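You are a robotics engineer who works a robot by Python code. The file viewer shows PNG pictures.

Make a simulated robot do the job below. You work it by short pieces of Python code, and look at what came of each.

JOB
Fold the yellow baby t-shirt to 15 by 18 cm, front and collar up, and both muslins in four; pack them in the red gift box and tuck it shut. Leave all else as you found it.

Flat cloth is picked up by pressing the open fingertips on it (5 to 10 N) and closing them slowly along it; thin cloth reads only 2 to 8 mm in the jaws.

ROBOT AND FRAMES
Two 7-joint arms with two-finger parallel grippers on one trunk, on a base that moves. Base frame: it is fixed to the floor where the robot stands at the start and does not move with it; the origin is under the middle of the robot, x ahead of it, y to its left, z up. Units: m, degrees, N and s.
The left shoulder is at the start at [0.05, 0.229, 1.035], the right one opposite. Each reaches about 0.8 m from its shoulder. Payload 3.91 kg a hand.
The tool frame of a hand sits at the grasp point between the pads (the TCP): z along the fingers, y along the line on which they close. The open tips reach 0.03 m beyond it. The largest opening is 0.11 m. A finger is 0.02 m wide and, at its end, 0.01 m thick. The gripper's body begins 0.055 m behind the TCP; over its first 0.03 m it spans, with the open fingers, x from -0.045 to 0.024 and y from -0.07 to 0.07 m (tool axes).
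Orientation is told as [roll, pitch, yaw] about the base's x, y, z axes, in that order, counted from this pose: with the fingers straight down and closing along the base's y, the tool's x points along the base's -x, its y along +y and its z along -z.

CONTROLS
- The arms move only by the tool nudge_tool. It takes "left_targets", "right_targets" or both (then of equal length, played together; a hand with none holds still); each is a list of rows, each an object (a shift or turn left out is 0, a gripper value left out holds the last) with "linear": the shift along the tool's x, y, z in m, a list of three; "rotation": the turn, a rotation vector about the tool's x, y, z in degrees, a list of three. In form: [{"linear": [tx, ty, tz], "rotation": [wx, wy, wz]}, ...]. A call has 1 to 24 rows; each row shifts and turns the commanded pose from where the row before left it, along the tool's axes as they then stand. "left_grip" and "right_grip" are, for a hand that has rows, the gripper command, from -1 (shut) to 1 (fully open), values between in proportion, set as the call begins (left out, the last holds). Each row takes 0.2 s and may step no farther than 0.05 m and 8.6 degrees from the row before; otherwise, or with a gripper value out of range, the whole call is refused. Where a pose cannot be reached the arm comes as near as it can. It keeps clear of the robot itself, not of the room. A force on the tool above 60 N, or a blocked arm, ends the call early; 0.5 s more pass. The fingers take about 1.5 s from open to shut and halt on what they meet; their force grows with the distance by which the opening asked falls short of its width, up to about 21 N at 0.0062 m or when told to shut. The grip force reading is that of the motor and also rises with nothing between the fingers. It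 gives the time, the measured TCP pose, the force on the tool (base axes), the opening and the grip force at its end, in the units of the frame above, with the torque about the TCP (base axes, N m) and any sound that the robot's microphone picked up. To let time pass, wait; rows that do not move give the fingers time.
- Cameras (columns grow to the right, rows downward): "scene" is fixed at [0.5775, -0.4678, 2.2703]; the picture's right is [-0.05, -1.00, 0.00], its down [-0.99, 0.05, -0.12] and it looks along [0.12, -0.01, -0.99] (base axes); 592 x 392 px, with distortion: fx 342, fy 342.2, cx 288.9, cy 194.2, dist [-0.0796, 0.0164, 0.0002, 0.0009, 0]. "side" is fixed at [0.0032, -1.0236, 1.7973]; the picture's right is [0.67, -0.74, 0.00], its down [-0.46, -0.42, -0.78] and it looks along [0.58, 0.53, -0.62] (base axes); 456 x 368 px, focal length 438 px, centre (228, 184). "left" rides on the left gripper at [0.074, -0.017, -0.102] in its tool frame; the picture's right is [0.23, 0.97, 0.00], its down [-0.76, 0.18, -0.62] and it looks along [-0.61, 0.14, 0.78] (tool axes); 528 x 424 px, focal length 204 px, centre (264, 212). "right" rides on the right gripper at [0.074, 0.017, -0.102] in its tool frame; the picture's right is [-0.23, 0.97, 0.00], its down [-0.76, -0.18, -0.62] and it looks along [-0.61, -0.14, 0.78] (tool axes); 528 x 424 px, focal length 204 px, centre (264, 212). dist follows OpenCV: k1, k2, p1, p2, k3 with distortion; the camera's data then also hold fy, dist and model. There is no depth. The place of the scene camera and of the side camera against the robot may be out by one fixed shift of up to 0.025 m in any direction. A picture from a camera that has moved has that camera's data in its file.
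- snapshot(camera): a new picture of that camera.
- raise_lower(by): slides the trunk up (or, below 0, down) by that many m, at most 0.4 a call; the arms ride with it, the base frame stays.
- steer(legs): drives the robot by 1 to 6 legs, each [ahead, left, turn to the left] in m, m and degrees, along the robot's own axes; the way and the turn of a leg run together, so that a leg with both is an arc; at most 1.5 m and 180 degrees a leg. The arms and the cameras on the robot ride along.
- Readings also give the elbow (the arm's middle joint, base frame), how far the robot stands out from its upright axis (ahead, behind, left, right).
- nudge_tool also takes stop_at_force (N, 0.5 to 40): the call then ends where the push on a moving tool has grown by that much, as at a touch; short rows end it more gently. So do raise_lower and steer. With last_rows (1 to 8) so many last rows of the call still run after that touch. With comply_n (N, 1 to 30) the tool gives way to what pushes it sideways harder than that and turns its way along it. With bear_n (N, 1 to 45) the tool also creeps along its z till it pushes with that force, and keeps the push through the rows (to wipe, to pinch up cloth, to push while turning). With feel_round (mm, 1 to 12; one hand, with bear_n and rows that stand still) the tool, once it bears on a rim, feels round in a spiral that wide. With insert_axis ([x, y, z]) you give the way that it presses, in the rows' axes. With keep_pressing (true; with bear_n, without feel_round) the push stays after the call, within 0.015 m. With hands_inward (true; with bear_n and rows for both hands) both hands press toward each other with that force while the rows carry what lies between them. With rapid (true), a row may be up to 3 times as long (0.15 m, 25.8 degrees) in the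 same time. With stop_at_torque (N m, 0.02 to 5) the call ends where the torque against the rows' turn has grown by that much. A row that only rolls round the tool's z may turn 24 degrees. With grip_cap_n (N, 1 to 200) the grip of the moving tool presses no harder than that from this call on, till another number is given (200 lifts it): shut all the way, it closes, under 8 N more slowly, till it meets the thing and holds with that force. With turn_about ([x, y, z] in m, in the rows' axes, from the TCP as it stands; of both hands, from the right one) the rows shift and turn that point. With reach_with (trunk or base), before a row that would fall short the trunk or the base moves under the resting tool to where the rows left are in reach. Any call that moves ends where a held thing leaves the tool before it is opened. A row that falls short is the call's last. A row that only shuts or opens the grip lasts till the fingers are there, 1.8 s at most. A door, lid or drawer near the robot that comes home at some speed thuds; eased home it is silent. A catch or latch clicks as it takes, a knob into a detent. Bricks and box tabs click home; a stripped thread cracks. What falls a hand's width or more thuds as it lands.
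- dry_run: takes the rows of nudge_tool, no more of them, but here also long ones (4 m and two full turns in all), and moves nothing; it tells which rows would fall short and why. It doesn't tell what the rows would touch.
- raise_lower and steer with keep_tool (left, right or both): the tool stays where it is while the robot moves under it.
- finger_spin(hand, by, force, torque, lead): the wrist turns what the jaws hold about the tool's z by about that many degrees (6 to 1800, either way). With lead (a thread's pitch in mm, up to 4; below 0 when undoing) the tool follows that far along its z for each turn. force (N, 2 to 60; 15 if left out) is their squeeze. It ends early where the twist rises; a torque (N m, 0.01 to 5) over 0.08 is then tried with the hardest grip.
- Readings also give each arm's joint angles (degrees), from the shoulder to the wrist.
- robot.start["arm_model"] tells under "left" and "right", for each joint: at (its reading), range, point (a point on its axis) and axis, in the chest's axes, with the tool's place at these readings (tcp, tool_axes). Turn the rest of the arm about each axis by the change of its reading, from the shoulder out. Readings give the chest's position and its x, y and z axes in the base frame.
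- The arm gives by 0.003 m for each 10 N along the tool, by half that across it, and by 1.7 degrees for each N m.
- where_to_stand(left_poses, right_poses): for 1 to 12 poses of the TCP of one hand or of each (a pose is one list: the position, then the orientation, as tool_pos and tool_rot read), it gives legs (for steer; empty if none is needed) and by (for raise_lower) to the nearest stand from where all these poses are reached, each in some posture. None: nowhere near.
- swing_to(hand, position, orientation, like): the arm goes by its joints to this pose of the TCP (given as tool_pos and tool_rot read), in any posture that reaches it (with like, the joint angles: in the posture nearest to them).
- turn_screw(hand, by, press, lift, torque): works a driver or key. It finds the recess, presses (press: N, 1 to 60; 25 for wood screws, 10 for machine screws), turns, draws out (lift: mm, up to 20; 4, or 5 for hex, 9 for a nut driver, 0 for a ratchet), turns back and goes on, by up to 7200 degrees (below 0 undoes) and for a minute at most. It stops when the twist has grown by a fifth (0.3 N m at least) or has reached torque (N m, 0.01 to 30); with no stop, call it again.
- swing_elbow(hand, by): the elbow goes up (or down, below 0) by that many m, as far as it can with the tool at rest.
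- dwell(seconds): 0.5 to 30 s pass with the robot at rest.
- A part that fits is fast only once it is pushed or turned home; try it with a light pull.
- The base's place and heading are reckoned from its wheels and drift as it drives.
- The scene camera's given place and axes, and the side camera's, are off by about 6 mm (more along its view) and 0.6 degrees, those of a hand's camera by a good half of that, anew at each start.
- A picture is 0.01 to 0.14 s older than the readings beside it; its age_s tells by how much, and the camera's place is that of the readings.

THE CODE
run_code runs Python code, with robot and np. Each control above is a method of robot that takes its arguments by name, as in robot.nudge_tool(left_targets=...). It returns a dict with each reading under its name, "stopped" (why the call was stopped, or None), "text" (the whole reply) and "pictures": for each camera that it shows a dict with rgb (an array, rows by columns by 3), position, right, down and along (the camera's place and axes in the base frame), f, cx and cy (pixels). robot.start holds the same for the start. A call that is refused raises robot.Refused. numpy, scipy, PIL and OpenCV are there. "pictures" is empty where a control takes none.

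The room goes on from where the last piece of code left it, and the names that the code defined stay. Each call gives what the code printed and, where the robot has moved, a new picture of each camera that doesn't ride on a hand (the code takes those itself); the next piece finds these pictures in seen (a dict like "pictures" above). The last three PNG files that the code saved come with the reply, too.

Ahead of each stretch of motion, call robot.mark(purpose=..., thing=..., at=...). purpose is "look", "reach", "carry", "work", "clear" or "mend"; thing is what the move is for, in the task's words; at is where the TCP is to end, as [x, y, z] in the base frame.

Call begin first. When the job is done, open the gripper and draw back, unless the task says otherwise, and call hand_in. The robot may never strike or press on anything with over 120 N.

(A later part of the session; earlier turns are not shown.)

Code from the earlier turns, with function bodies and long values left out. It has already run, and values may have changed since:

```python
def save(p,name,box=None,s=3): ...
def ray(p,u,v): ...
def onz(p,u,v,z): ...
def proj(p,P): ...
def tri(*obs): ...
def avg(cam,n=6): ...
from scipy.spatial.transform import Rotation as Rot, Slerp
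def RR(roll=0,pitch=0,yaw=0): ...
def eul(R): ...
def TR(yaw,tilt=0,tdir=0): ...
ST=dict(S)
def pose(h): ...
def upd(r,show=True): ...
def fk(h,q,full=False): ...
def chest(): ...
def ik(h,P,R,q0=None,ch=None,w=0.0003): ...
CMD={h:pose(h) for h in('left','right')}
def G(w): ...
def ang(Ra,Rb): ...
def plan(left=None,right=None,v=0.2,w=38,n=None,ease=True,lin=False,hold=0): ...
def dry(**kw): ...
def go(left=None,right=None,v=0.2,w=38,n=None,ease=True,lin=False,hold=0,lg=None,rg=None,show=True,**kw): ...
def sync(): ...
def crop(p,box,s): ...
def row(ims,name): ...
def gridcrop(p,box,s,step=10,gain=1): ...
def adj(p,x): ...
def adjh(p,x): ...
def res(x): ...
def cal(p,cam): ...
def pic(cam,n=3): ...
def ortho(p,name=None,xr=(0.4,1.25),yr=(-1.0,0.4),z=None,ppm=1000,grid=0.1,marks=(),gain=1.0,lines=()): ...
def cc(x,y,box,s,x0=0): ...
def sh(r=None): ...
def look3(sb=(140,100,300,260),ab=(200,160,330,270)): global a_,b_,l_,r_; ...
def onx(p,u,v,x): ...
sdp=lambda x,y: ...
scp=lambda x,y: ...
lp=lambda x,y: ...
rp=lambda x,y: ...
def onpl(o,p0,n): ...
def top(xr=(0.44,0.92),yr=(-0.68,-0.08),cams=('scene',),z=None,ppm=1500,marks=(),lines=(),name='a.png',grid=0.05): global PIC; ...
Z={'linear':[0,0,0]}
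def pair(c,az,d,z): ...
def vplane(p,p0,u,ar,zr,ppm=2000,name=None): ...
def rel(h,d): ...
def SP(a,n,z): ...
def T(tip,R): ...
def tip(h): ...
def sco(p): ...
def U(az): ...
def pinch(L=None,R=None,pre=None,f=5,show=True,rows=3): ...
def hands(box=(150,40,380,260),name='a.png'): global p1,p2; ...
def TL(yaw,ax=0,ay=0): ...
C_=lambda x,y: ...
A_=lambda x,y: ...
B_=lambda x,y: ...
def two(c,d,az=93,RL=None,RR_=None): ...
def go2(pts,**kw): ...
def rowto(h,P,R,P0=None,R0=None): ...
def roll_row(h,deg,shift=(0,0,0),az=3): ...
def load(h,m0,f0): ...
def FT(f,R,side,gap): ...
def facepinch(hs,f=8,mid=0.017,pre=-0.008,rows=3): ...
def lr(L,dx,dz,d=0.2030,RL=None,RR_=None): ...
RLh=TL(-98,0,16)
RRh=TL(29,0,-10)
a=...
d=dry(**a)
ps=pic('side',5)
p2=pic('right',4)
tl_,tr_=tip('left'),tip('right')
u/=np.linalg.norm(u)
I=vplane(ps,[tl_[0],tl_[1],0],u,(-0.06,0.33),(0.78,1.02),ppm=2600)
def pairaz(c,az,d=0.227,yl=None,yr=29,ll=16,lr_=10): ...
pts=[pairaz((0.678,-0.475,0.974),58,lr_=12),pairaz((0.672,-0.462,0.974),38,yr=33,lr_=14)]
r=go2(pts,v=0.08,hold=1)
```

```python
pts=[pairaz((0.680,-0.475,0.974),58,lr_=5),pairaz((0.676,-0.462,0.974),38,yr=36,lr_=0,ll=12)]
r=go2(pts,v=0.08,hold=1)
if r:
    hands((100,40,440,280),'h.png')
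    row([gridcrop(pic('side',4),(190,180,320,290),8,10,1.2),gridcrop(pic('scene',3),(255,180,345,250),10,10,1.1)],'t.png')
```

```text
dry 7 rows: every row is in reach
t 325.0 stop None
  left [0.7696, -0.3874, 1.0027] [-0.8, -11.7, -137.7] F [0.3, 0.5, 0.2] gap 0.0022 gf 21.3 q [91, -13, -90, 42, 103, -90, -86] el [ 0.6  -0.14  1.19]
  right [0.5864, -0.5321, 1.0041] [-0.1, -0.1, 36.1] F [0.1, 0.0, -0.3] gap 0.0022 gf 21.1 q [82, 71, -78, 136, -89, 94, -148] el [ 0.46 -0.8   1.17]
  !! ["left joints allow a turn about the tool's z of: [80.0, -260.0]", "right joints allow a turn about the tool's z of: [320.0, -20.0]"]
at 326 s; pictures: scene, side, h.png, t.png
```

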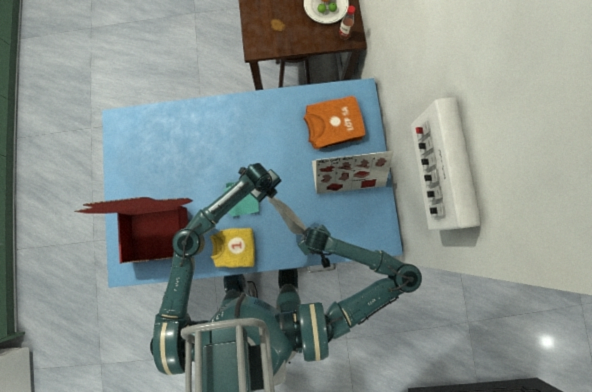

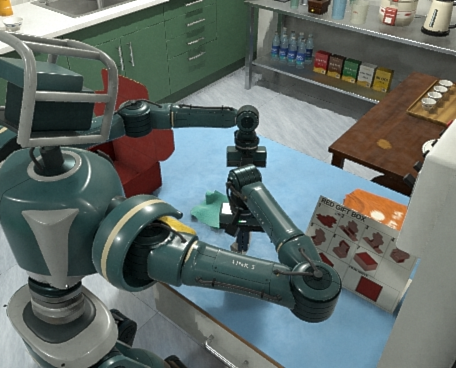

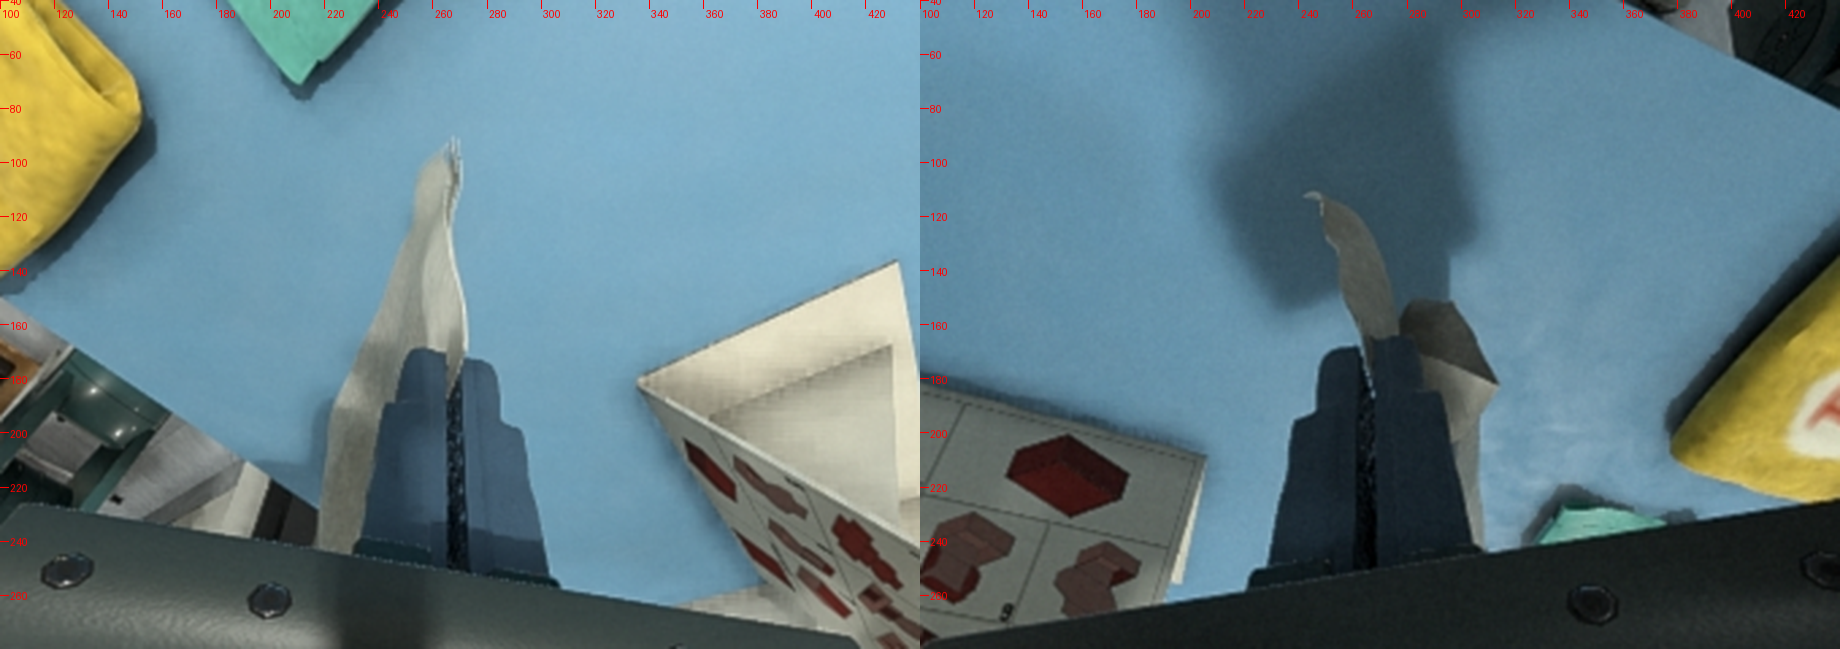

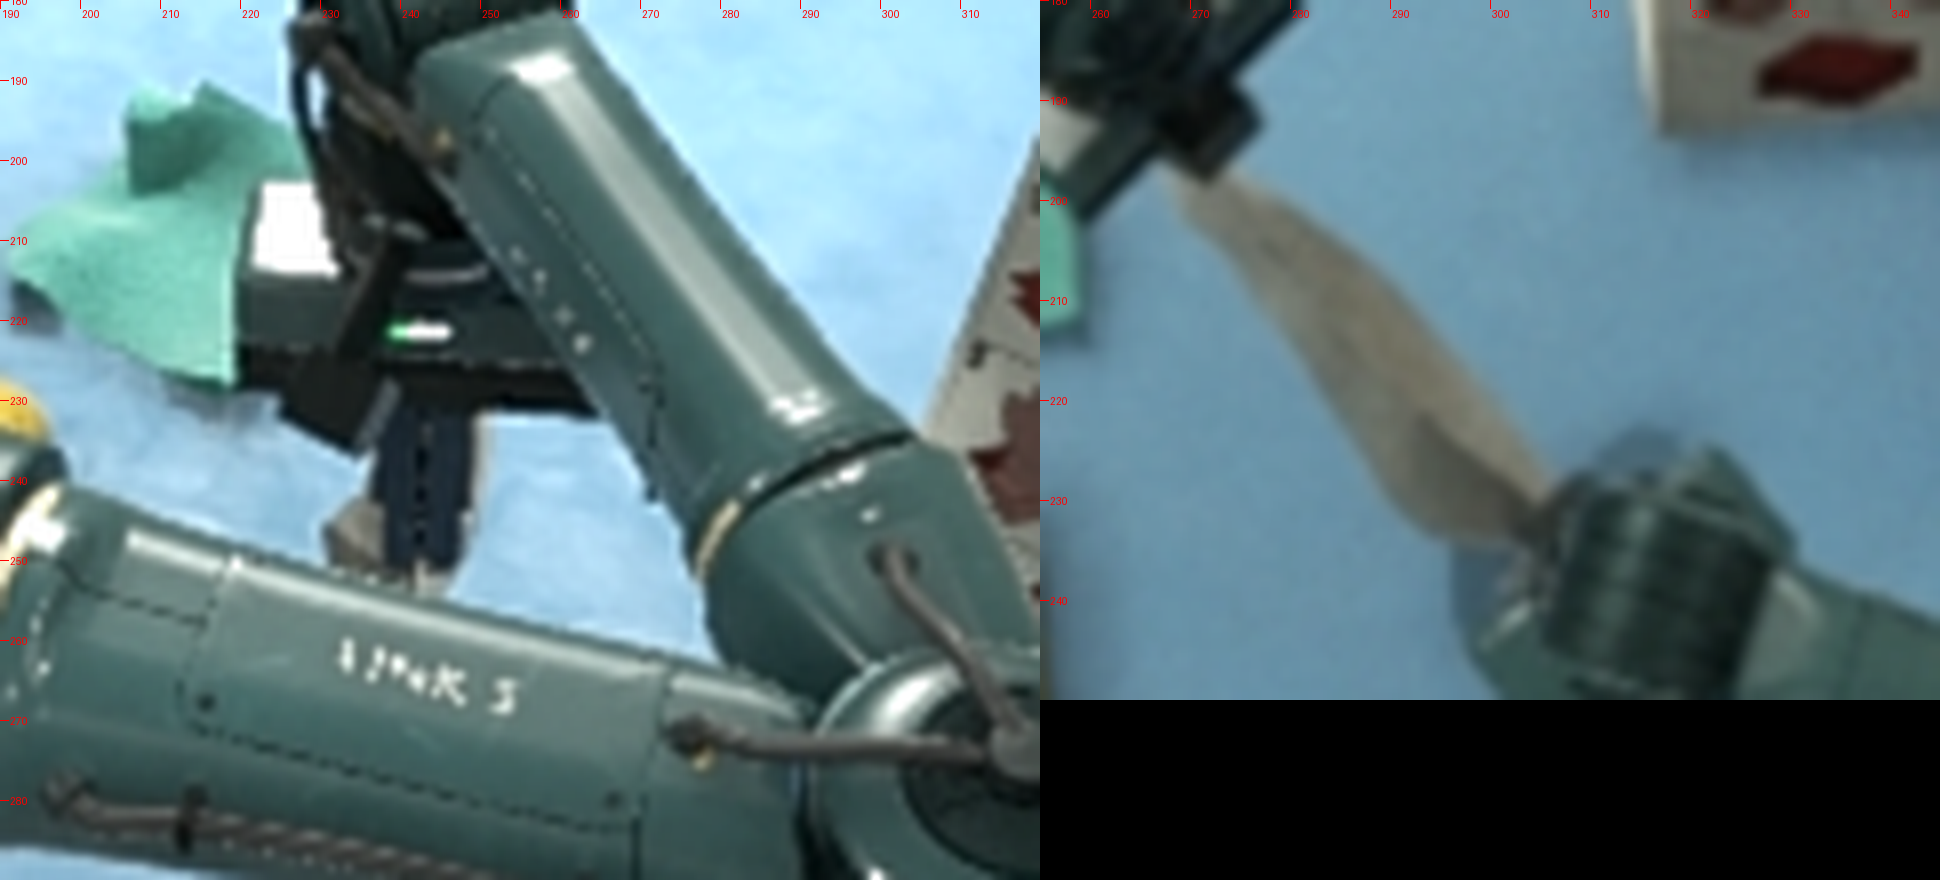

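```python
def pr(c,az,RL,RR_,d=0.227):
    c=np.array(c,float);return T(c+U(az)*d/2,RL),T(c-U(az)*d/2,RR_)
pts=[pr((0.635,-0.468,0.972),58,TL(-118,5,14),TL(34,2,0)),pr((0.602,-0.473,0.957),76,TL(-100,2,15),TL(31,4,0)),
     pr((0.635,-0.480,0.932),78,TL(-98,4,15),TL(30,6,0)),pr((0.685,-0.490,0.878),78,TL(-98,7,15),TL(29,9,0)),pr((0.718,-0.497,0.832),78,TL(-98,10,15),TL(28,11,0)),pr((0.728,-0.499,0.812),78,TL(-98,11,15),TL(28,12,0))]
r=go2(pts,v=0.10)
if r:
    hands((100,40,440,280),'h.png')
    top((0.54,0.82),(-0.68,-0.30),('scene','right'),z=0.805,ppm=2400,name='t.png')
```

```text
dry 12 rows: every row is in reach
t 329.8 stop None
  left [0.7576, -0.3819, 0.8415] [-8.8, -16.3, -97.3] F [0.9, 0.5, 0.9] gap 0.0022 gf 21.4 q [74, -10, -97, 41, 101, -72, -54] el [ 0.59 -0.12  1.1 ]
  right [0.7088, -0.6095, 0.8445] [5.5, 10.1, 28.4] F [-0.3, 0.1, 0.0] gap 0.0022 gf 21.1 q [77, 58, -100, 90, -90, 78, -173] el [ 0.51 -0.76  1.14]
  !! ["left joints allow a turn about the tool's z of: [110.0, -230.0]", "right joints allow a turn about the tool's z of: [340.0, 0.0]"]
at 330 s; pictures: scene, side, h.png, t.png
```

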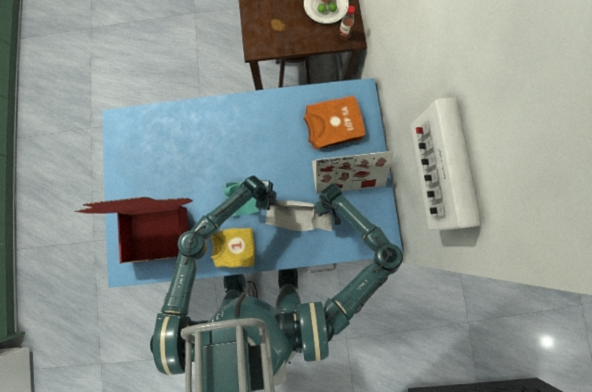

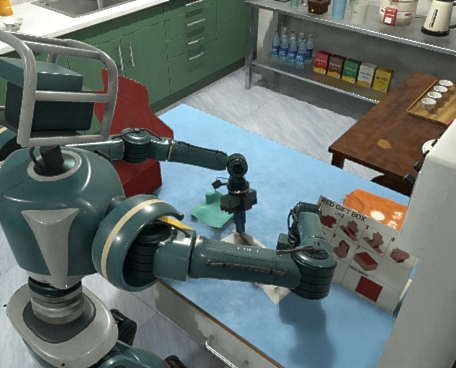

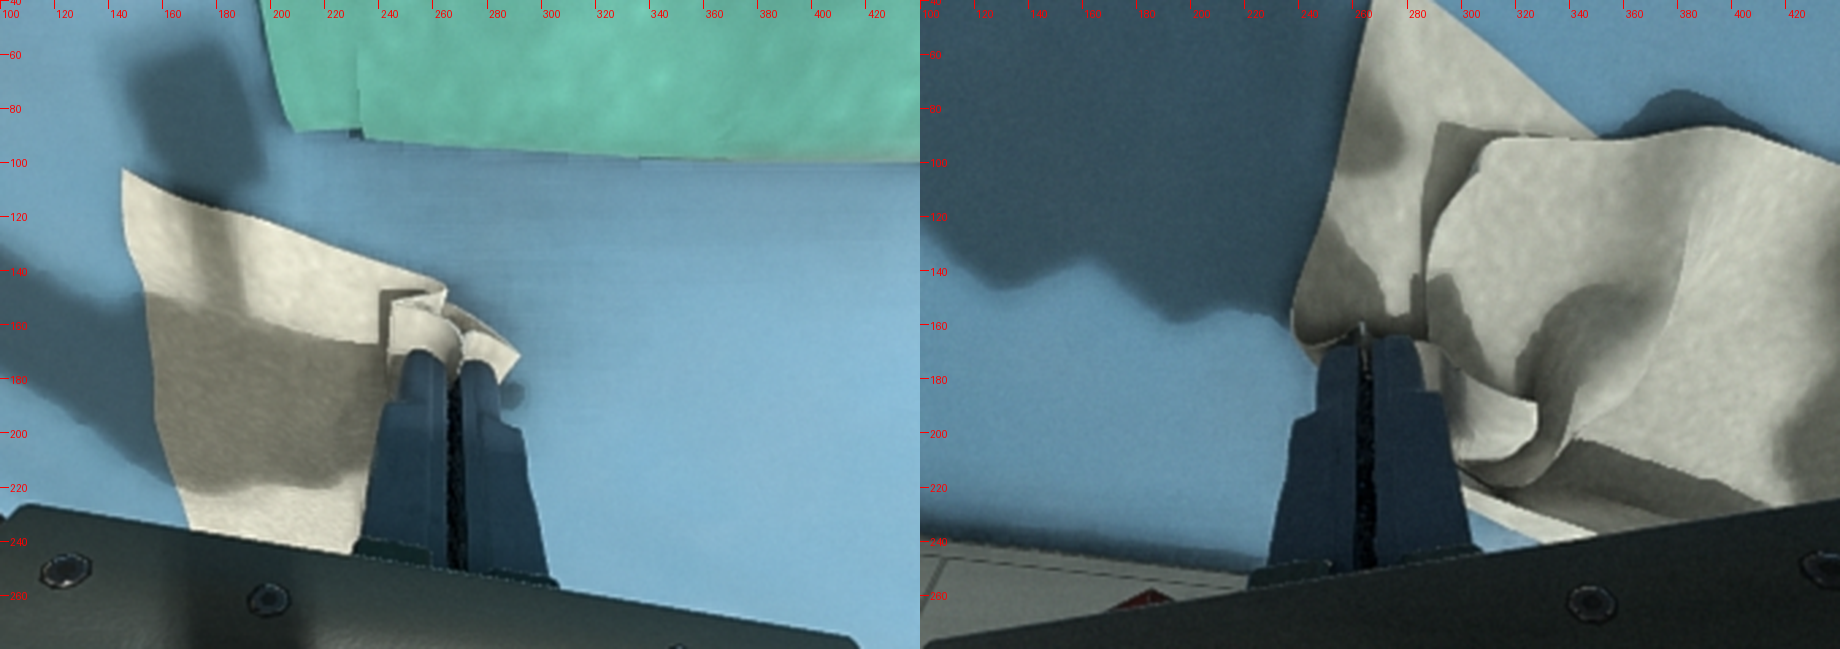

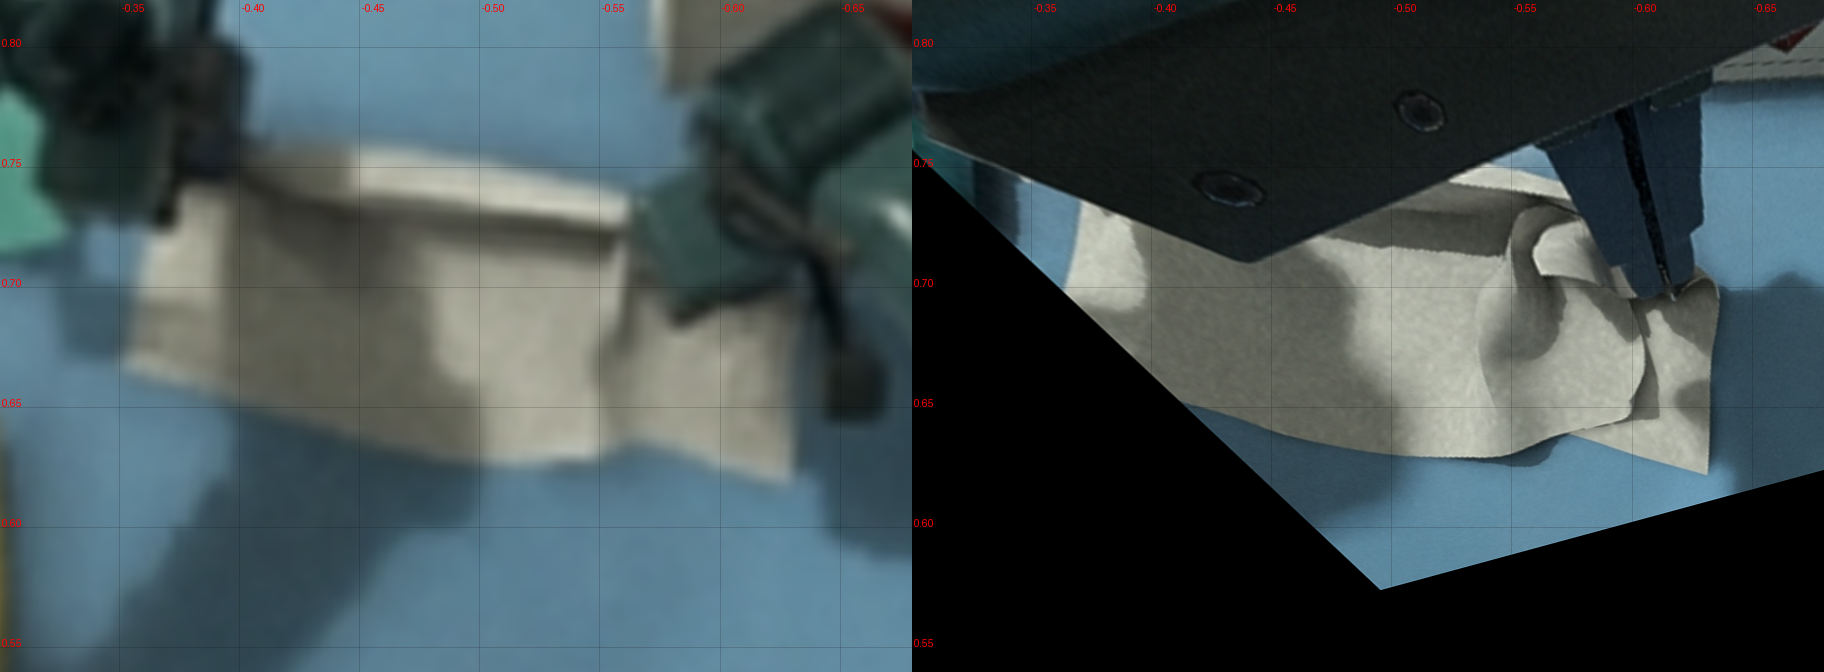

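```python
a=dict(left=[T((0.772,-0.390,0.826),TL(-98,6,15)),T((0.793,-0.394,0.815),TL(-98,2,15))],
       right=[T((0.723,-0.611,0.826),TL(27,5,0)),T((0.742,-0.614,0.815),TL(26,-2,0))])
d=dry(**a)
if 'every row' in d['text']:
    r=go(**a,v=0.06)
    hands((100,40,440,280),'h.png')
    top((0.56,0.84),(-0.68,-0.30),('scene','right'),z=0.805,ppm=2400,name='t.png')
```

```text
dry 3 rows: every row is in reach
t 331.3 stop None
  left [0.7941, -0.3854, 0.8438] [-0.1, -14.8, -97.6] F [0.4, 0.5, 0.7] gap 0.0022 gf 21.0 q [75, -13, -97, 36, 96, -67, -54] el [ 0.59 -0.14  1.1 ]
  right [0.7412, -0.6145, 0.8444] [-1.2, -1.4, 25.7] F [0.2, 0.1, -0.5] gap 0.0022 gf 21.3 q [77, 60, -99, 93, -100, 69, -167] el [ 0.5  -0.77  1.14]
  !! ["left joints allow a turn about the tool's z of: [110.0, -230.0]", "right joints allow a turn about the tool's z of: [340.0, 0.0]"]
at 331 s; pictures: scene, side, h.png, t.png
```

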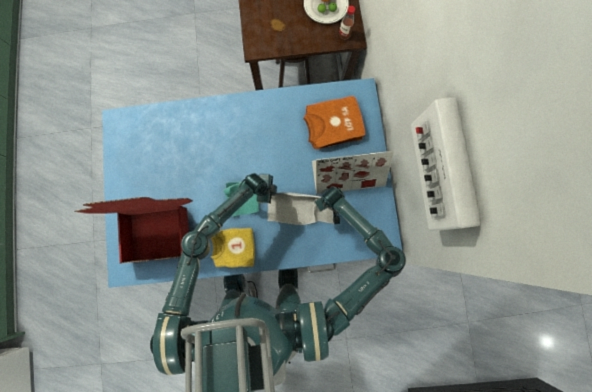

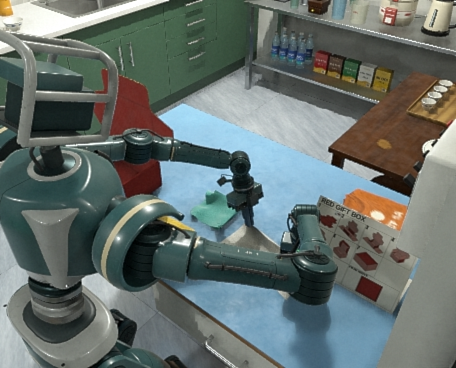

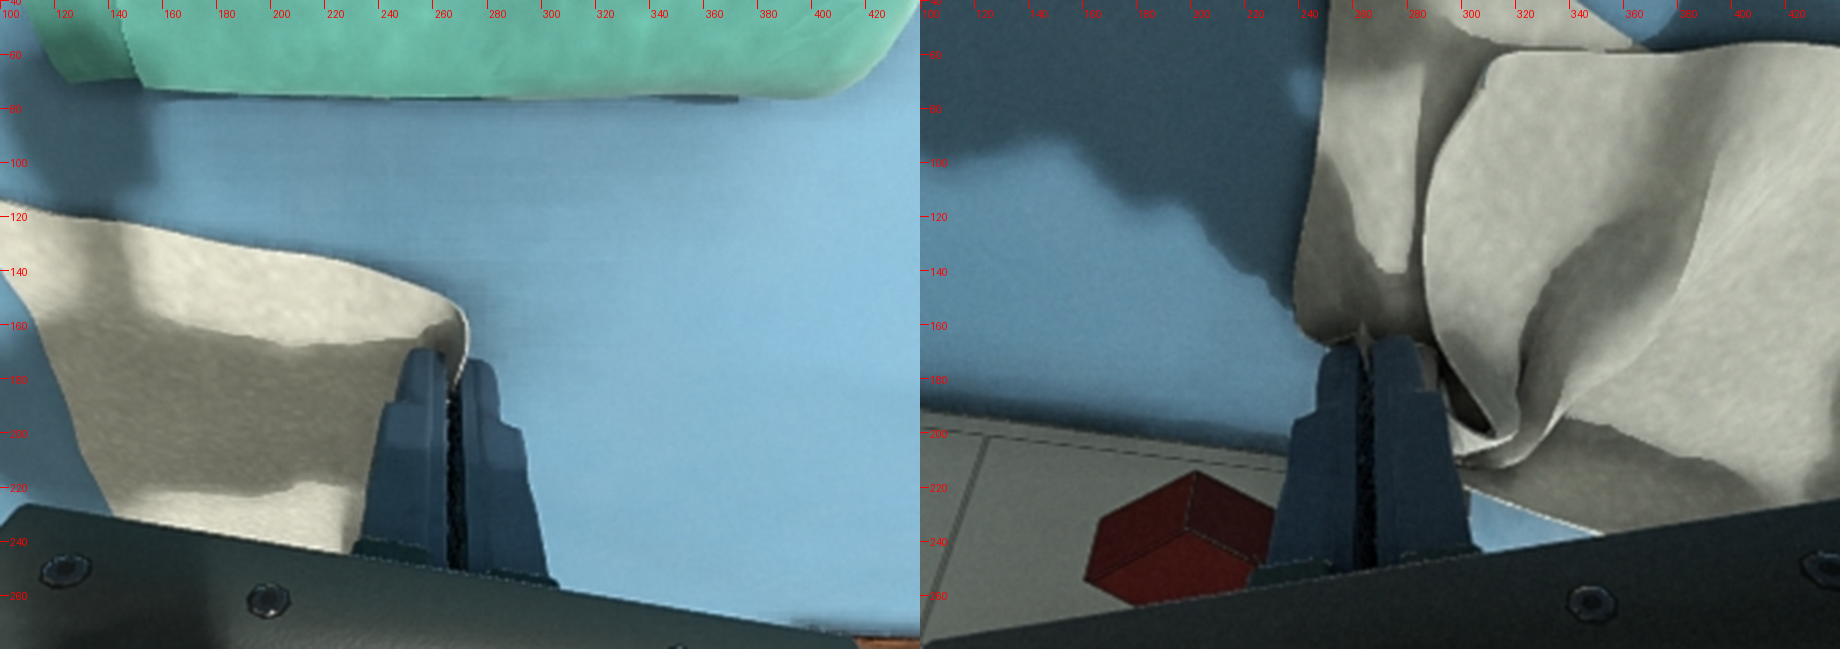

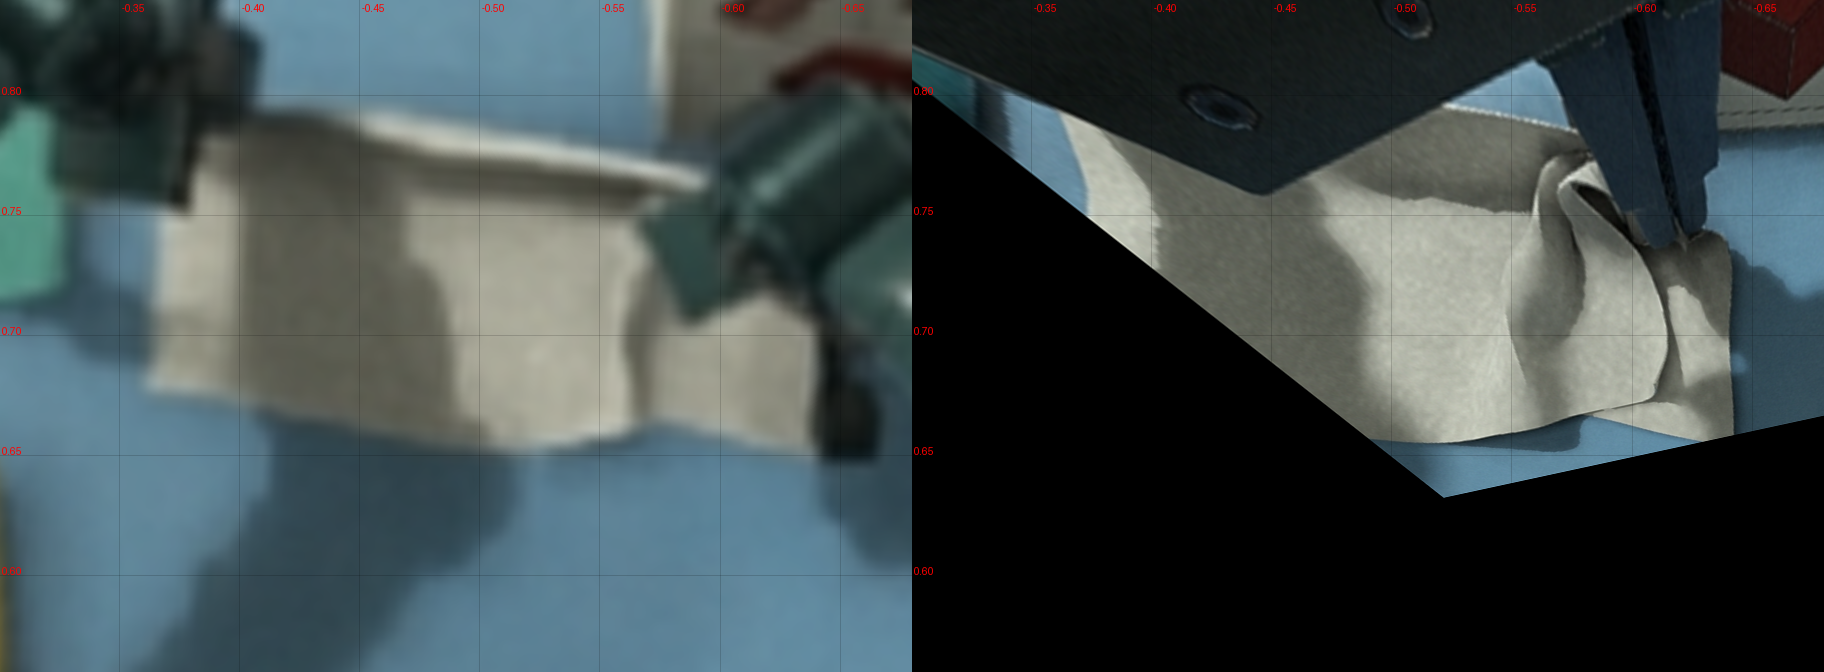

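```python
robot.mark(purpose='mend',thing='white muslin',at=[0.69,-0.615,0.90])
go(right=[T((0.742,-0.614,0.817),TL(26,-2,0))],n=1,hold=2,rg=0.03,show=False)
pa=pic('right',2)
r=go(right=[T((0.738,-0.616,0.85),TL(22,-3,0)),T((0.715,-0.615,0.872),TL(10,-2,0)),T((0.695,-0.612,0.87),TL(-5,0,0))],v=0.09)
pb=pic('right',3)
row([gridcrop(pa,(210,60,420,250),4.5,10,1.1),gridcrop(pb,(210,80,420,270),4.5,10,1.1)],'h.png')
top((0.60,0.84),(-0.68,-0.34),('scene','right'),z=0.806,ppm=2700,name='t.png')
```

```text
t 334.1 stop None
  left [0.794, -0.3854, 0.8437] [-0.1, -14.8, -97.6] F [0.5, 0.4, 0.7] gap 0.0022 gf 21.0 q [75, -13, -97, 36, 96, -67, -54] el [ 0.59 -0.14  1.1 ]
  right [0.6944, -0.6123, 0.8999] [0.1, -0.3, -5.1] F [0.1, -0.1, 0.1] gap 0.0302 gf 0.0 q [80, 69, -95, 107, -98, 77, -132] el [ 0.47 -0.8   1.16]
  !! ["right joints allow a turn about the tool's z of: [300.0, -40.0]"]
at 334 s; pictures: scene, side, h.png, t.png
```

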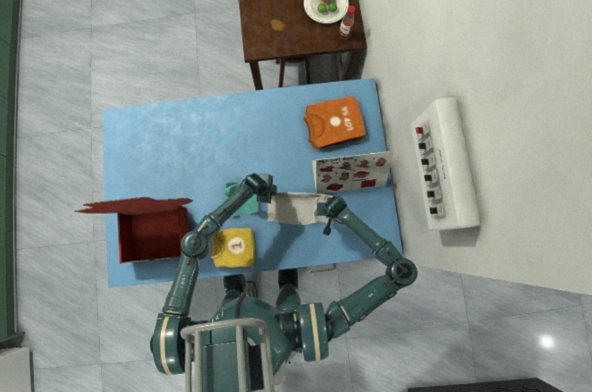

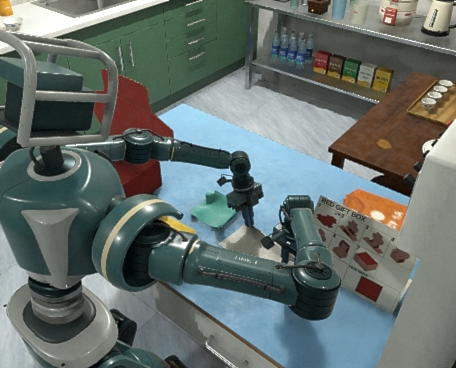

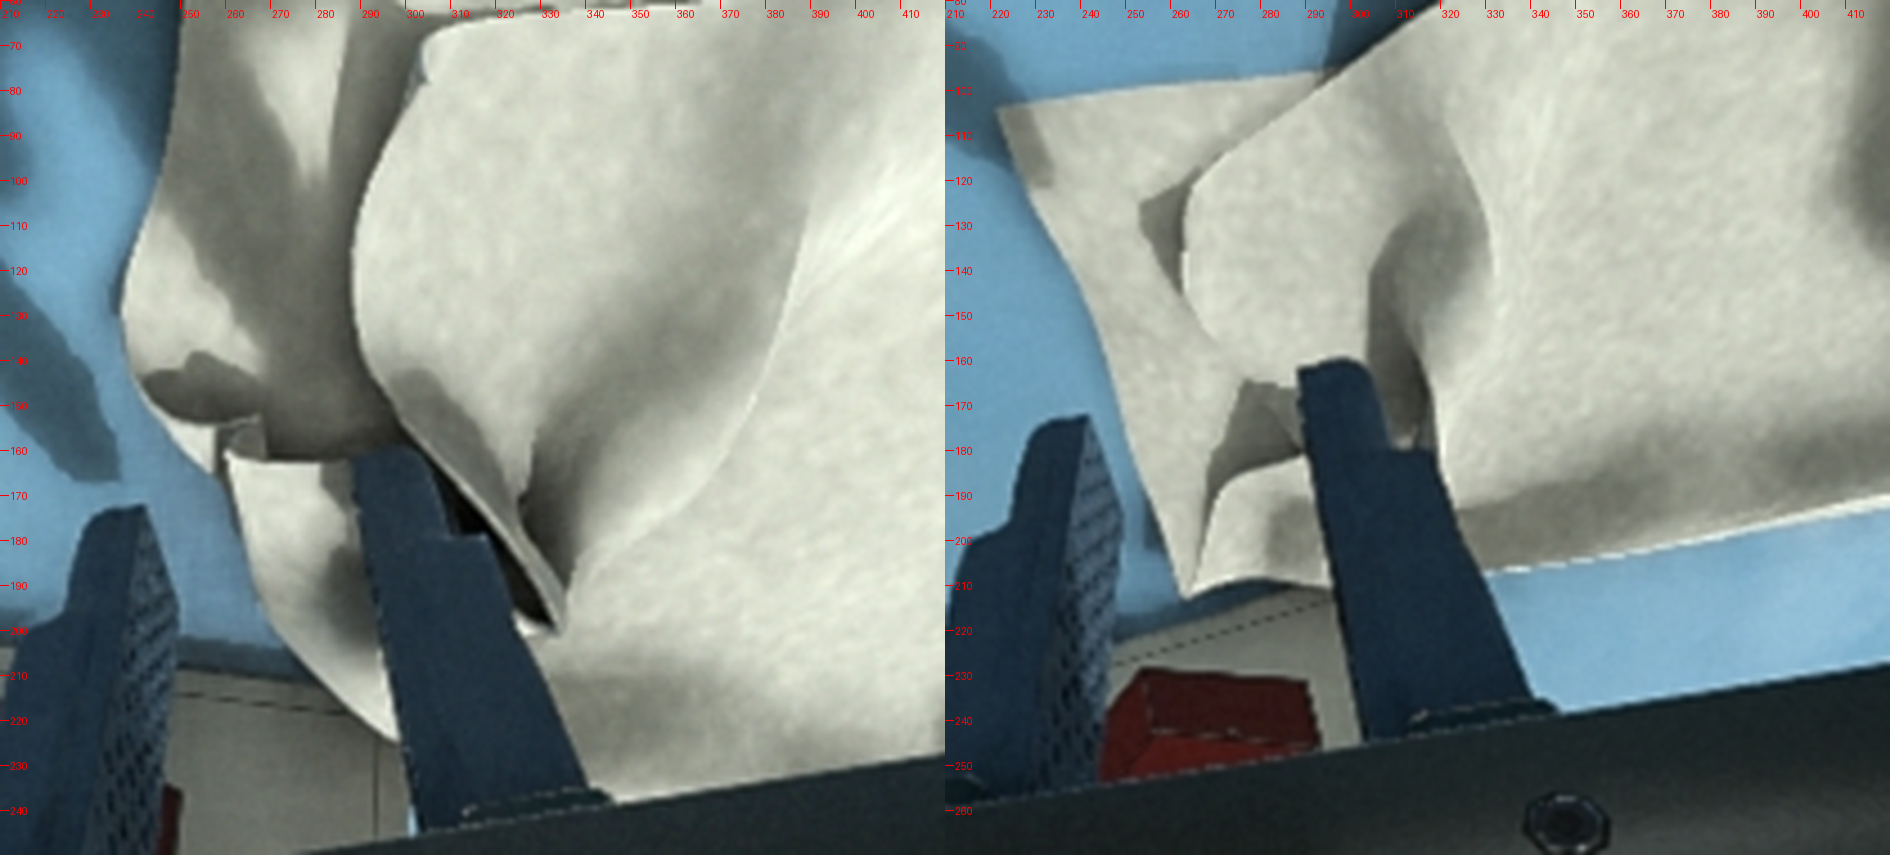

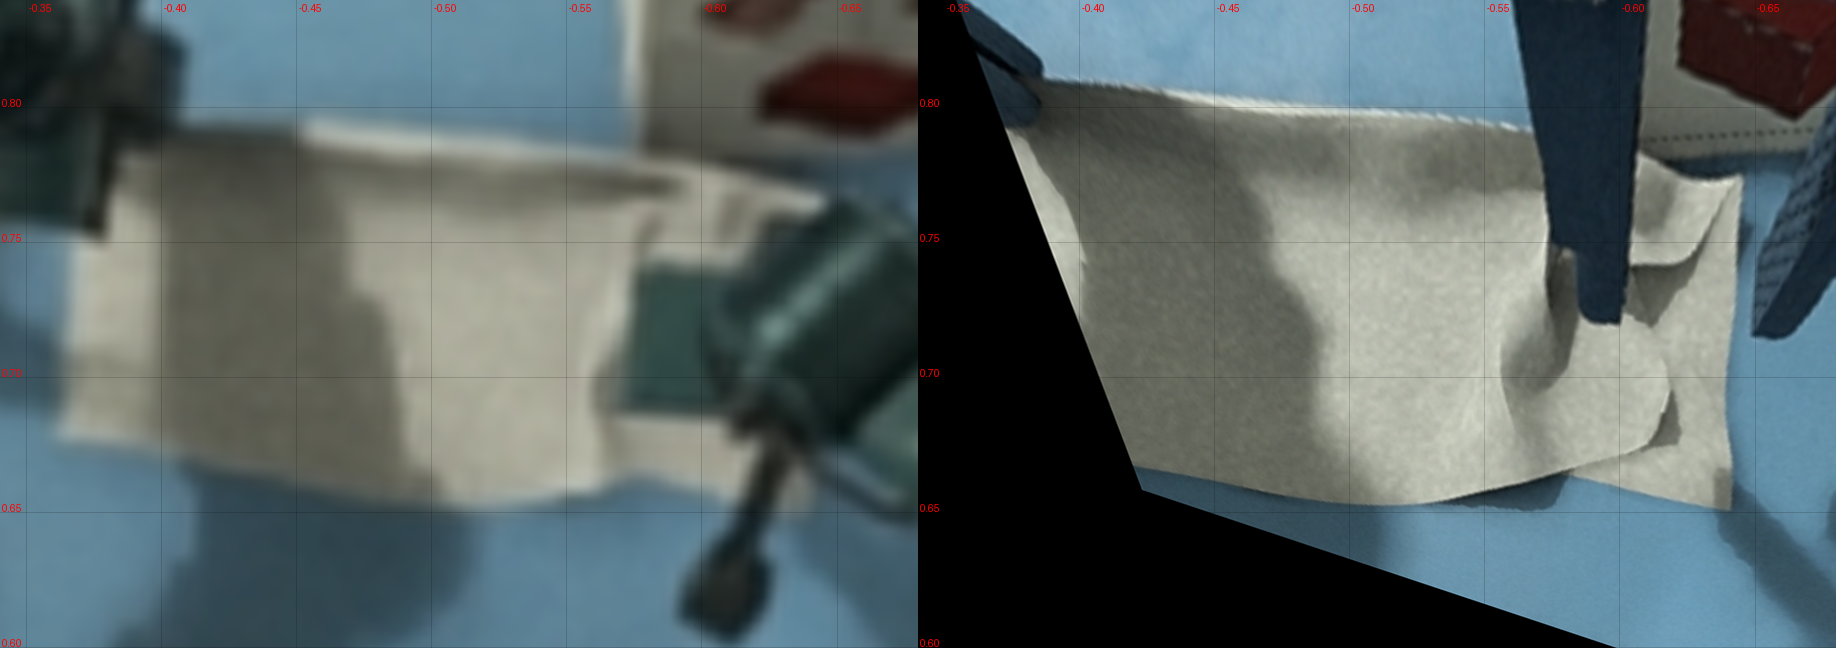

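```python
Rs=TL(-90,0,0)
a=dict(right=[T((0.712,-0.606,0.862),TL(-45,0,0)),T((0.729,-0.601,0.838),TL(-86,0,0)),T((0.730,-0.600,0.807),Rs)])
d=dry(**a)
if 'every row' in d['text']:
    go(**a,v=0.10,w=42,rg=0.056,show=False)
    m0=np.array(ST['right_moment']);f0=np.array(ST['right_ft_force'])
    r=upd(robot.nudge_tool(right_targets=[rel('right',[0,0,-0.005])]+[Z]*2,bear_n=7));sync()
    print(load('right',m0,f0),tip('right'))
    row([gridcrop(pic('right',3),(150,60,380,280),4.5,20,1.1)],'b.png')
```

```text
dry 13 rows: every row is in reach
t 338.0 stop None
  left [0.7936, -0.3852, 0.8439] [0.0, -14.8, -97.6] F [0.6, 0.4, 0.7] gap 0.0022 gf 20.9 q [75, -13, -97, 36, 96, -67, -54] el [ 0.59 -0.14  1.1 ]
  right [0.7299, -0.599, 0.8307] [-0.4, -0.1, -89.9] F [-1.4, -0.4, 8.3] gap 0.0562 gf 0.5 q [73, 58, -97, 93, -100, 70, -50] el [ 0.51 -0.77  1.13]
  !! ["right joints allow a turn about the tool's z of: [220.0, -120.0]"]
(array([-0.0168, -0.0005]), array([-1.3, -0.5,  8.3])) [ 0.72969065 -0.59905272  0.80070078]
at 338 s; pictures: scene, side, b.png
```

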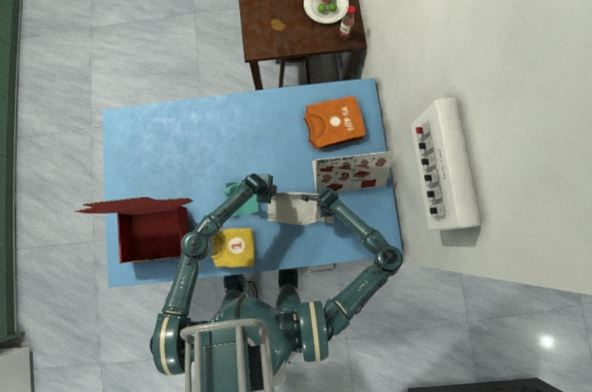

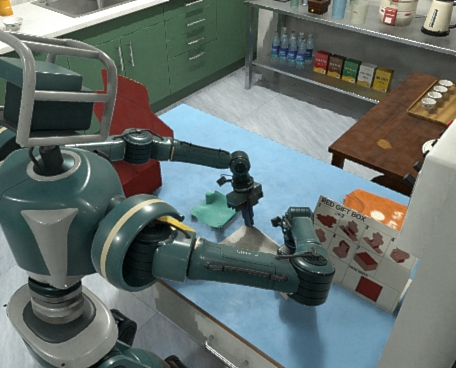

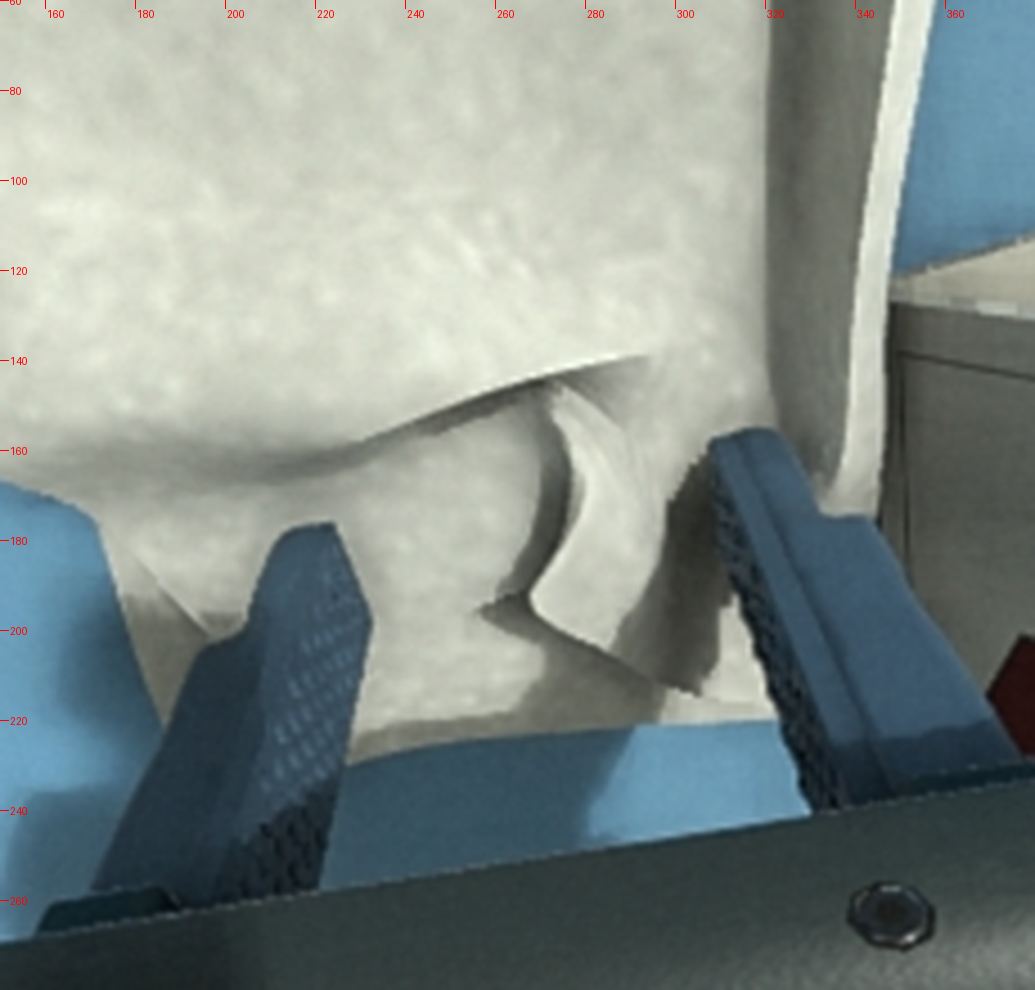

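```python
P0,R0=CMD['right']
R1=Rot.from_rotvec(U(90)*np.radians(0.5)).as_matrix()@R0
def stepto(c,yaw): 
    R=Rot.from_rotvec([0,0,np.radians(yaw)]).as_matrix()@R1;return (np.array([c[0],c[1],tip('right')[2]-0.002])-R[:,2]*0.03,R)
w1=stepto((0.7225,-0.604),7.5);w2=stepto((0.7185,-0.611),15.5)
rows=[rowto('right',*w1),rowto('right',*w2,*w1),Z,Z]
r=upd(robot.nudge_tool(right_targets=rows,right_grip=G(0.084),bear_n=7));sync()
print(load('right',m0,f0),tip('right'))
row([gridcrop(pic('right',3),(130,60,380,280),4.5,20,1.1)],'b.png')
```

```text
t 339.1 stop None
  left [0.7934, -0.3857, 0.8438] [-0.1, -14.9, -97.6] F [0.0, -0.9, 0.6] gap 0.0022 gf 20.7 q [75, -13, -97, 36, 96, -67, -54] el [ 0.59 -0.14  1.1 ]
  right [0.7196, -0.6095, 0.8308] [-0.5, -0.1, -74.4] F [1.3, 3.0, 8.2] gap 0.0835 gf 0.0 q [73, 61, -98, 95, -101, 69, -66] el [ 0.5  -0.77  1.13]
  !! ["right joints allow a turn about the tool's z of: [240.0, -100.0]"]
(array([-0.0267, -0.0082]), array([1.4, 2.9, 8.2])) [ 0.71925486 -0.60943337  0.80080206]
at 339 s; pictures: scene, side, b.png
```

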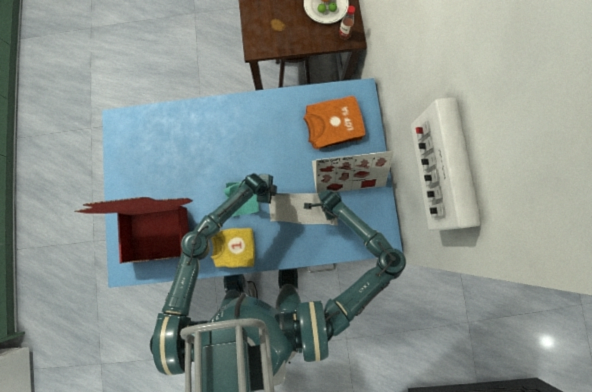

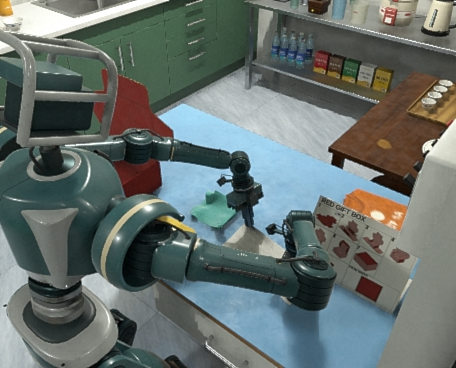

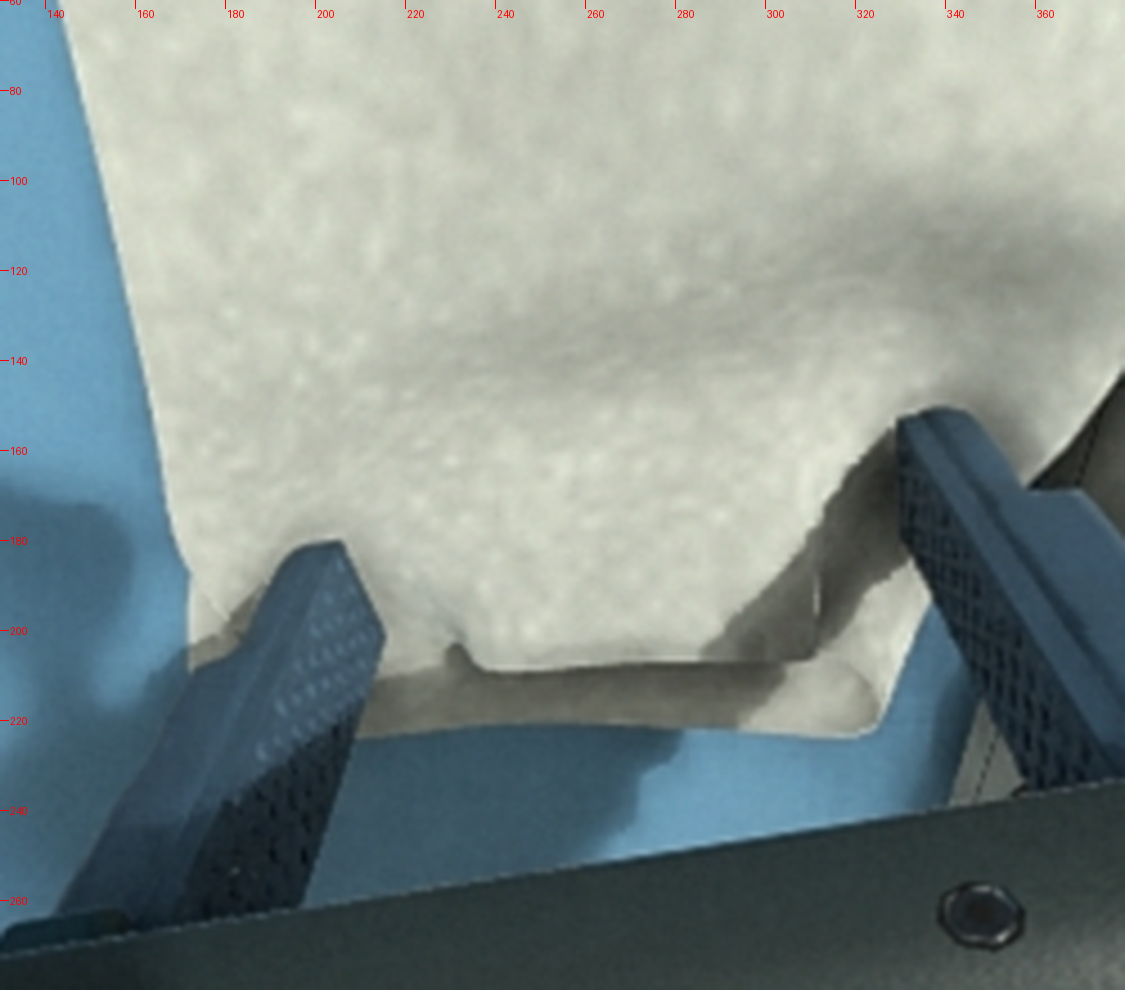

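```python
print(tip('left'),tip('right'))
```

```text
[ 0.7923024  -0.39313156  0.81475577] [ 0.71925486 -0.60943337  0.80080206]
at 339 s; pictures: none, as the robot has not moved
```

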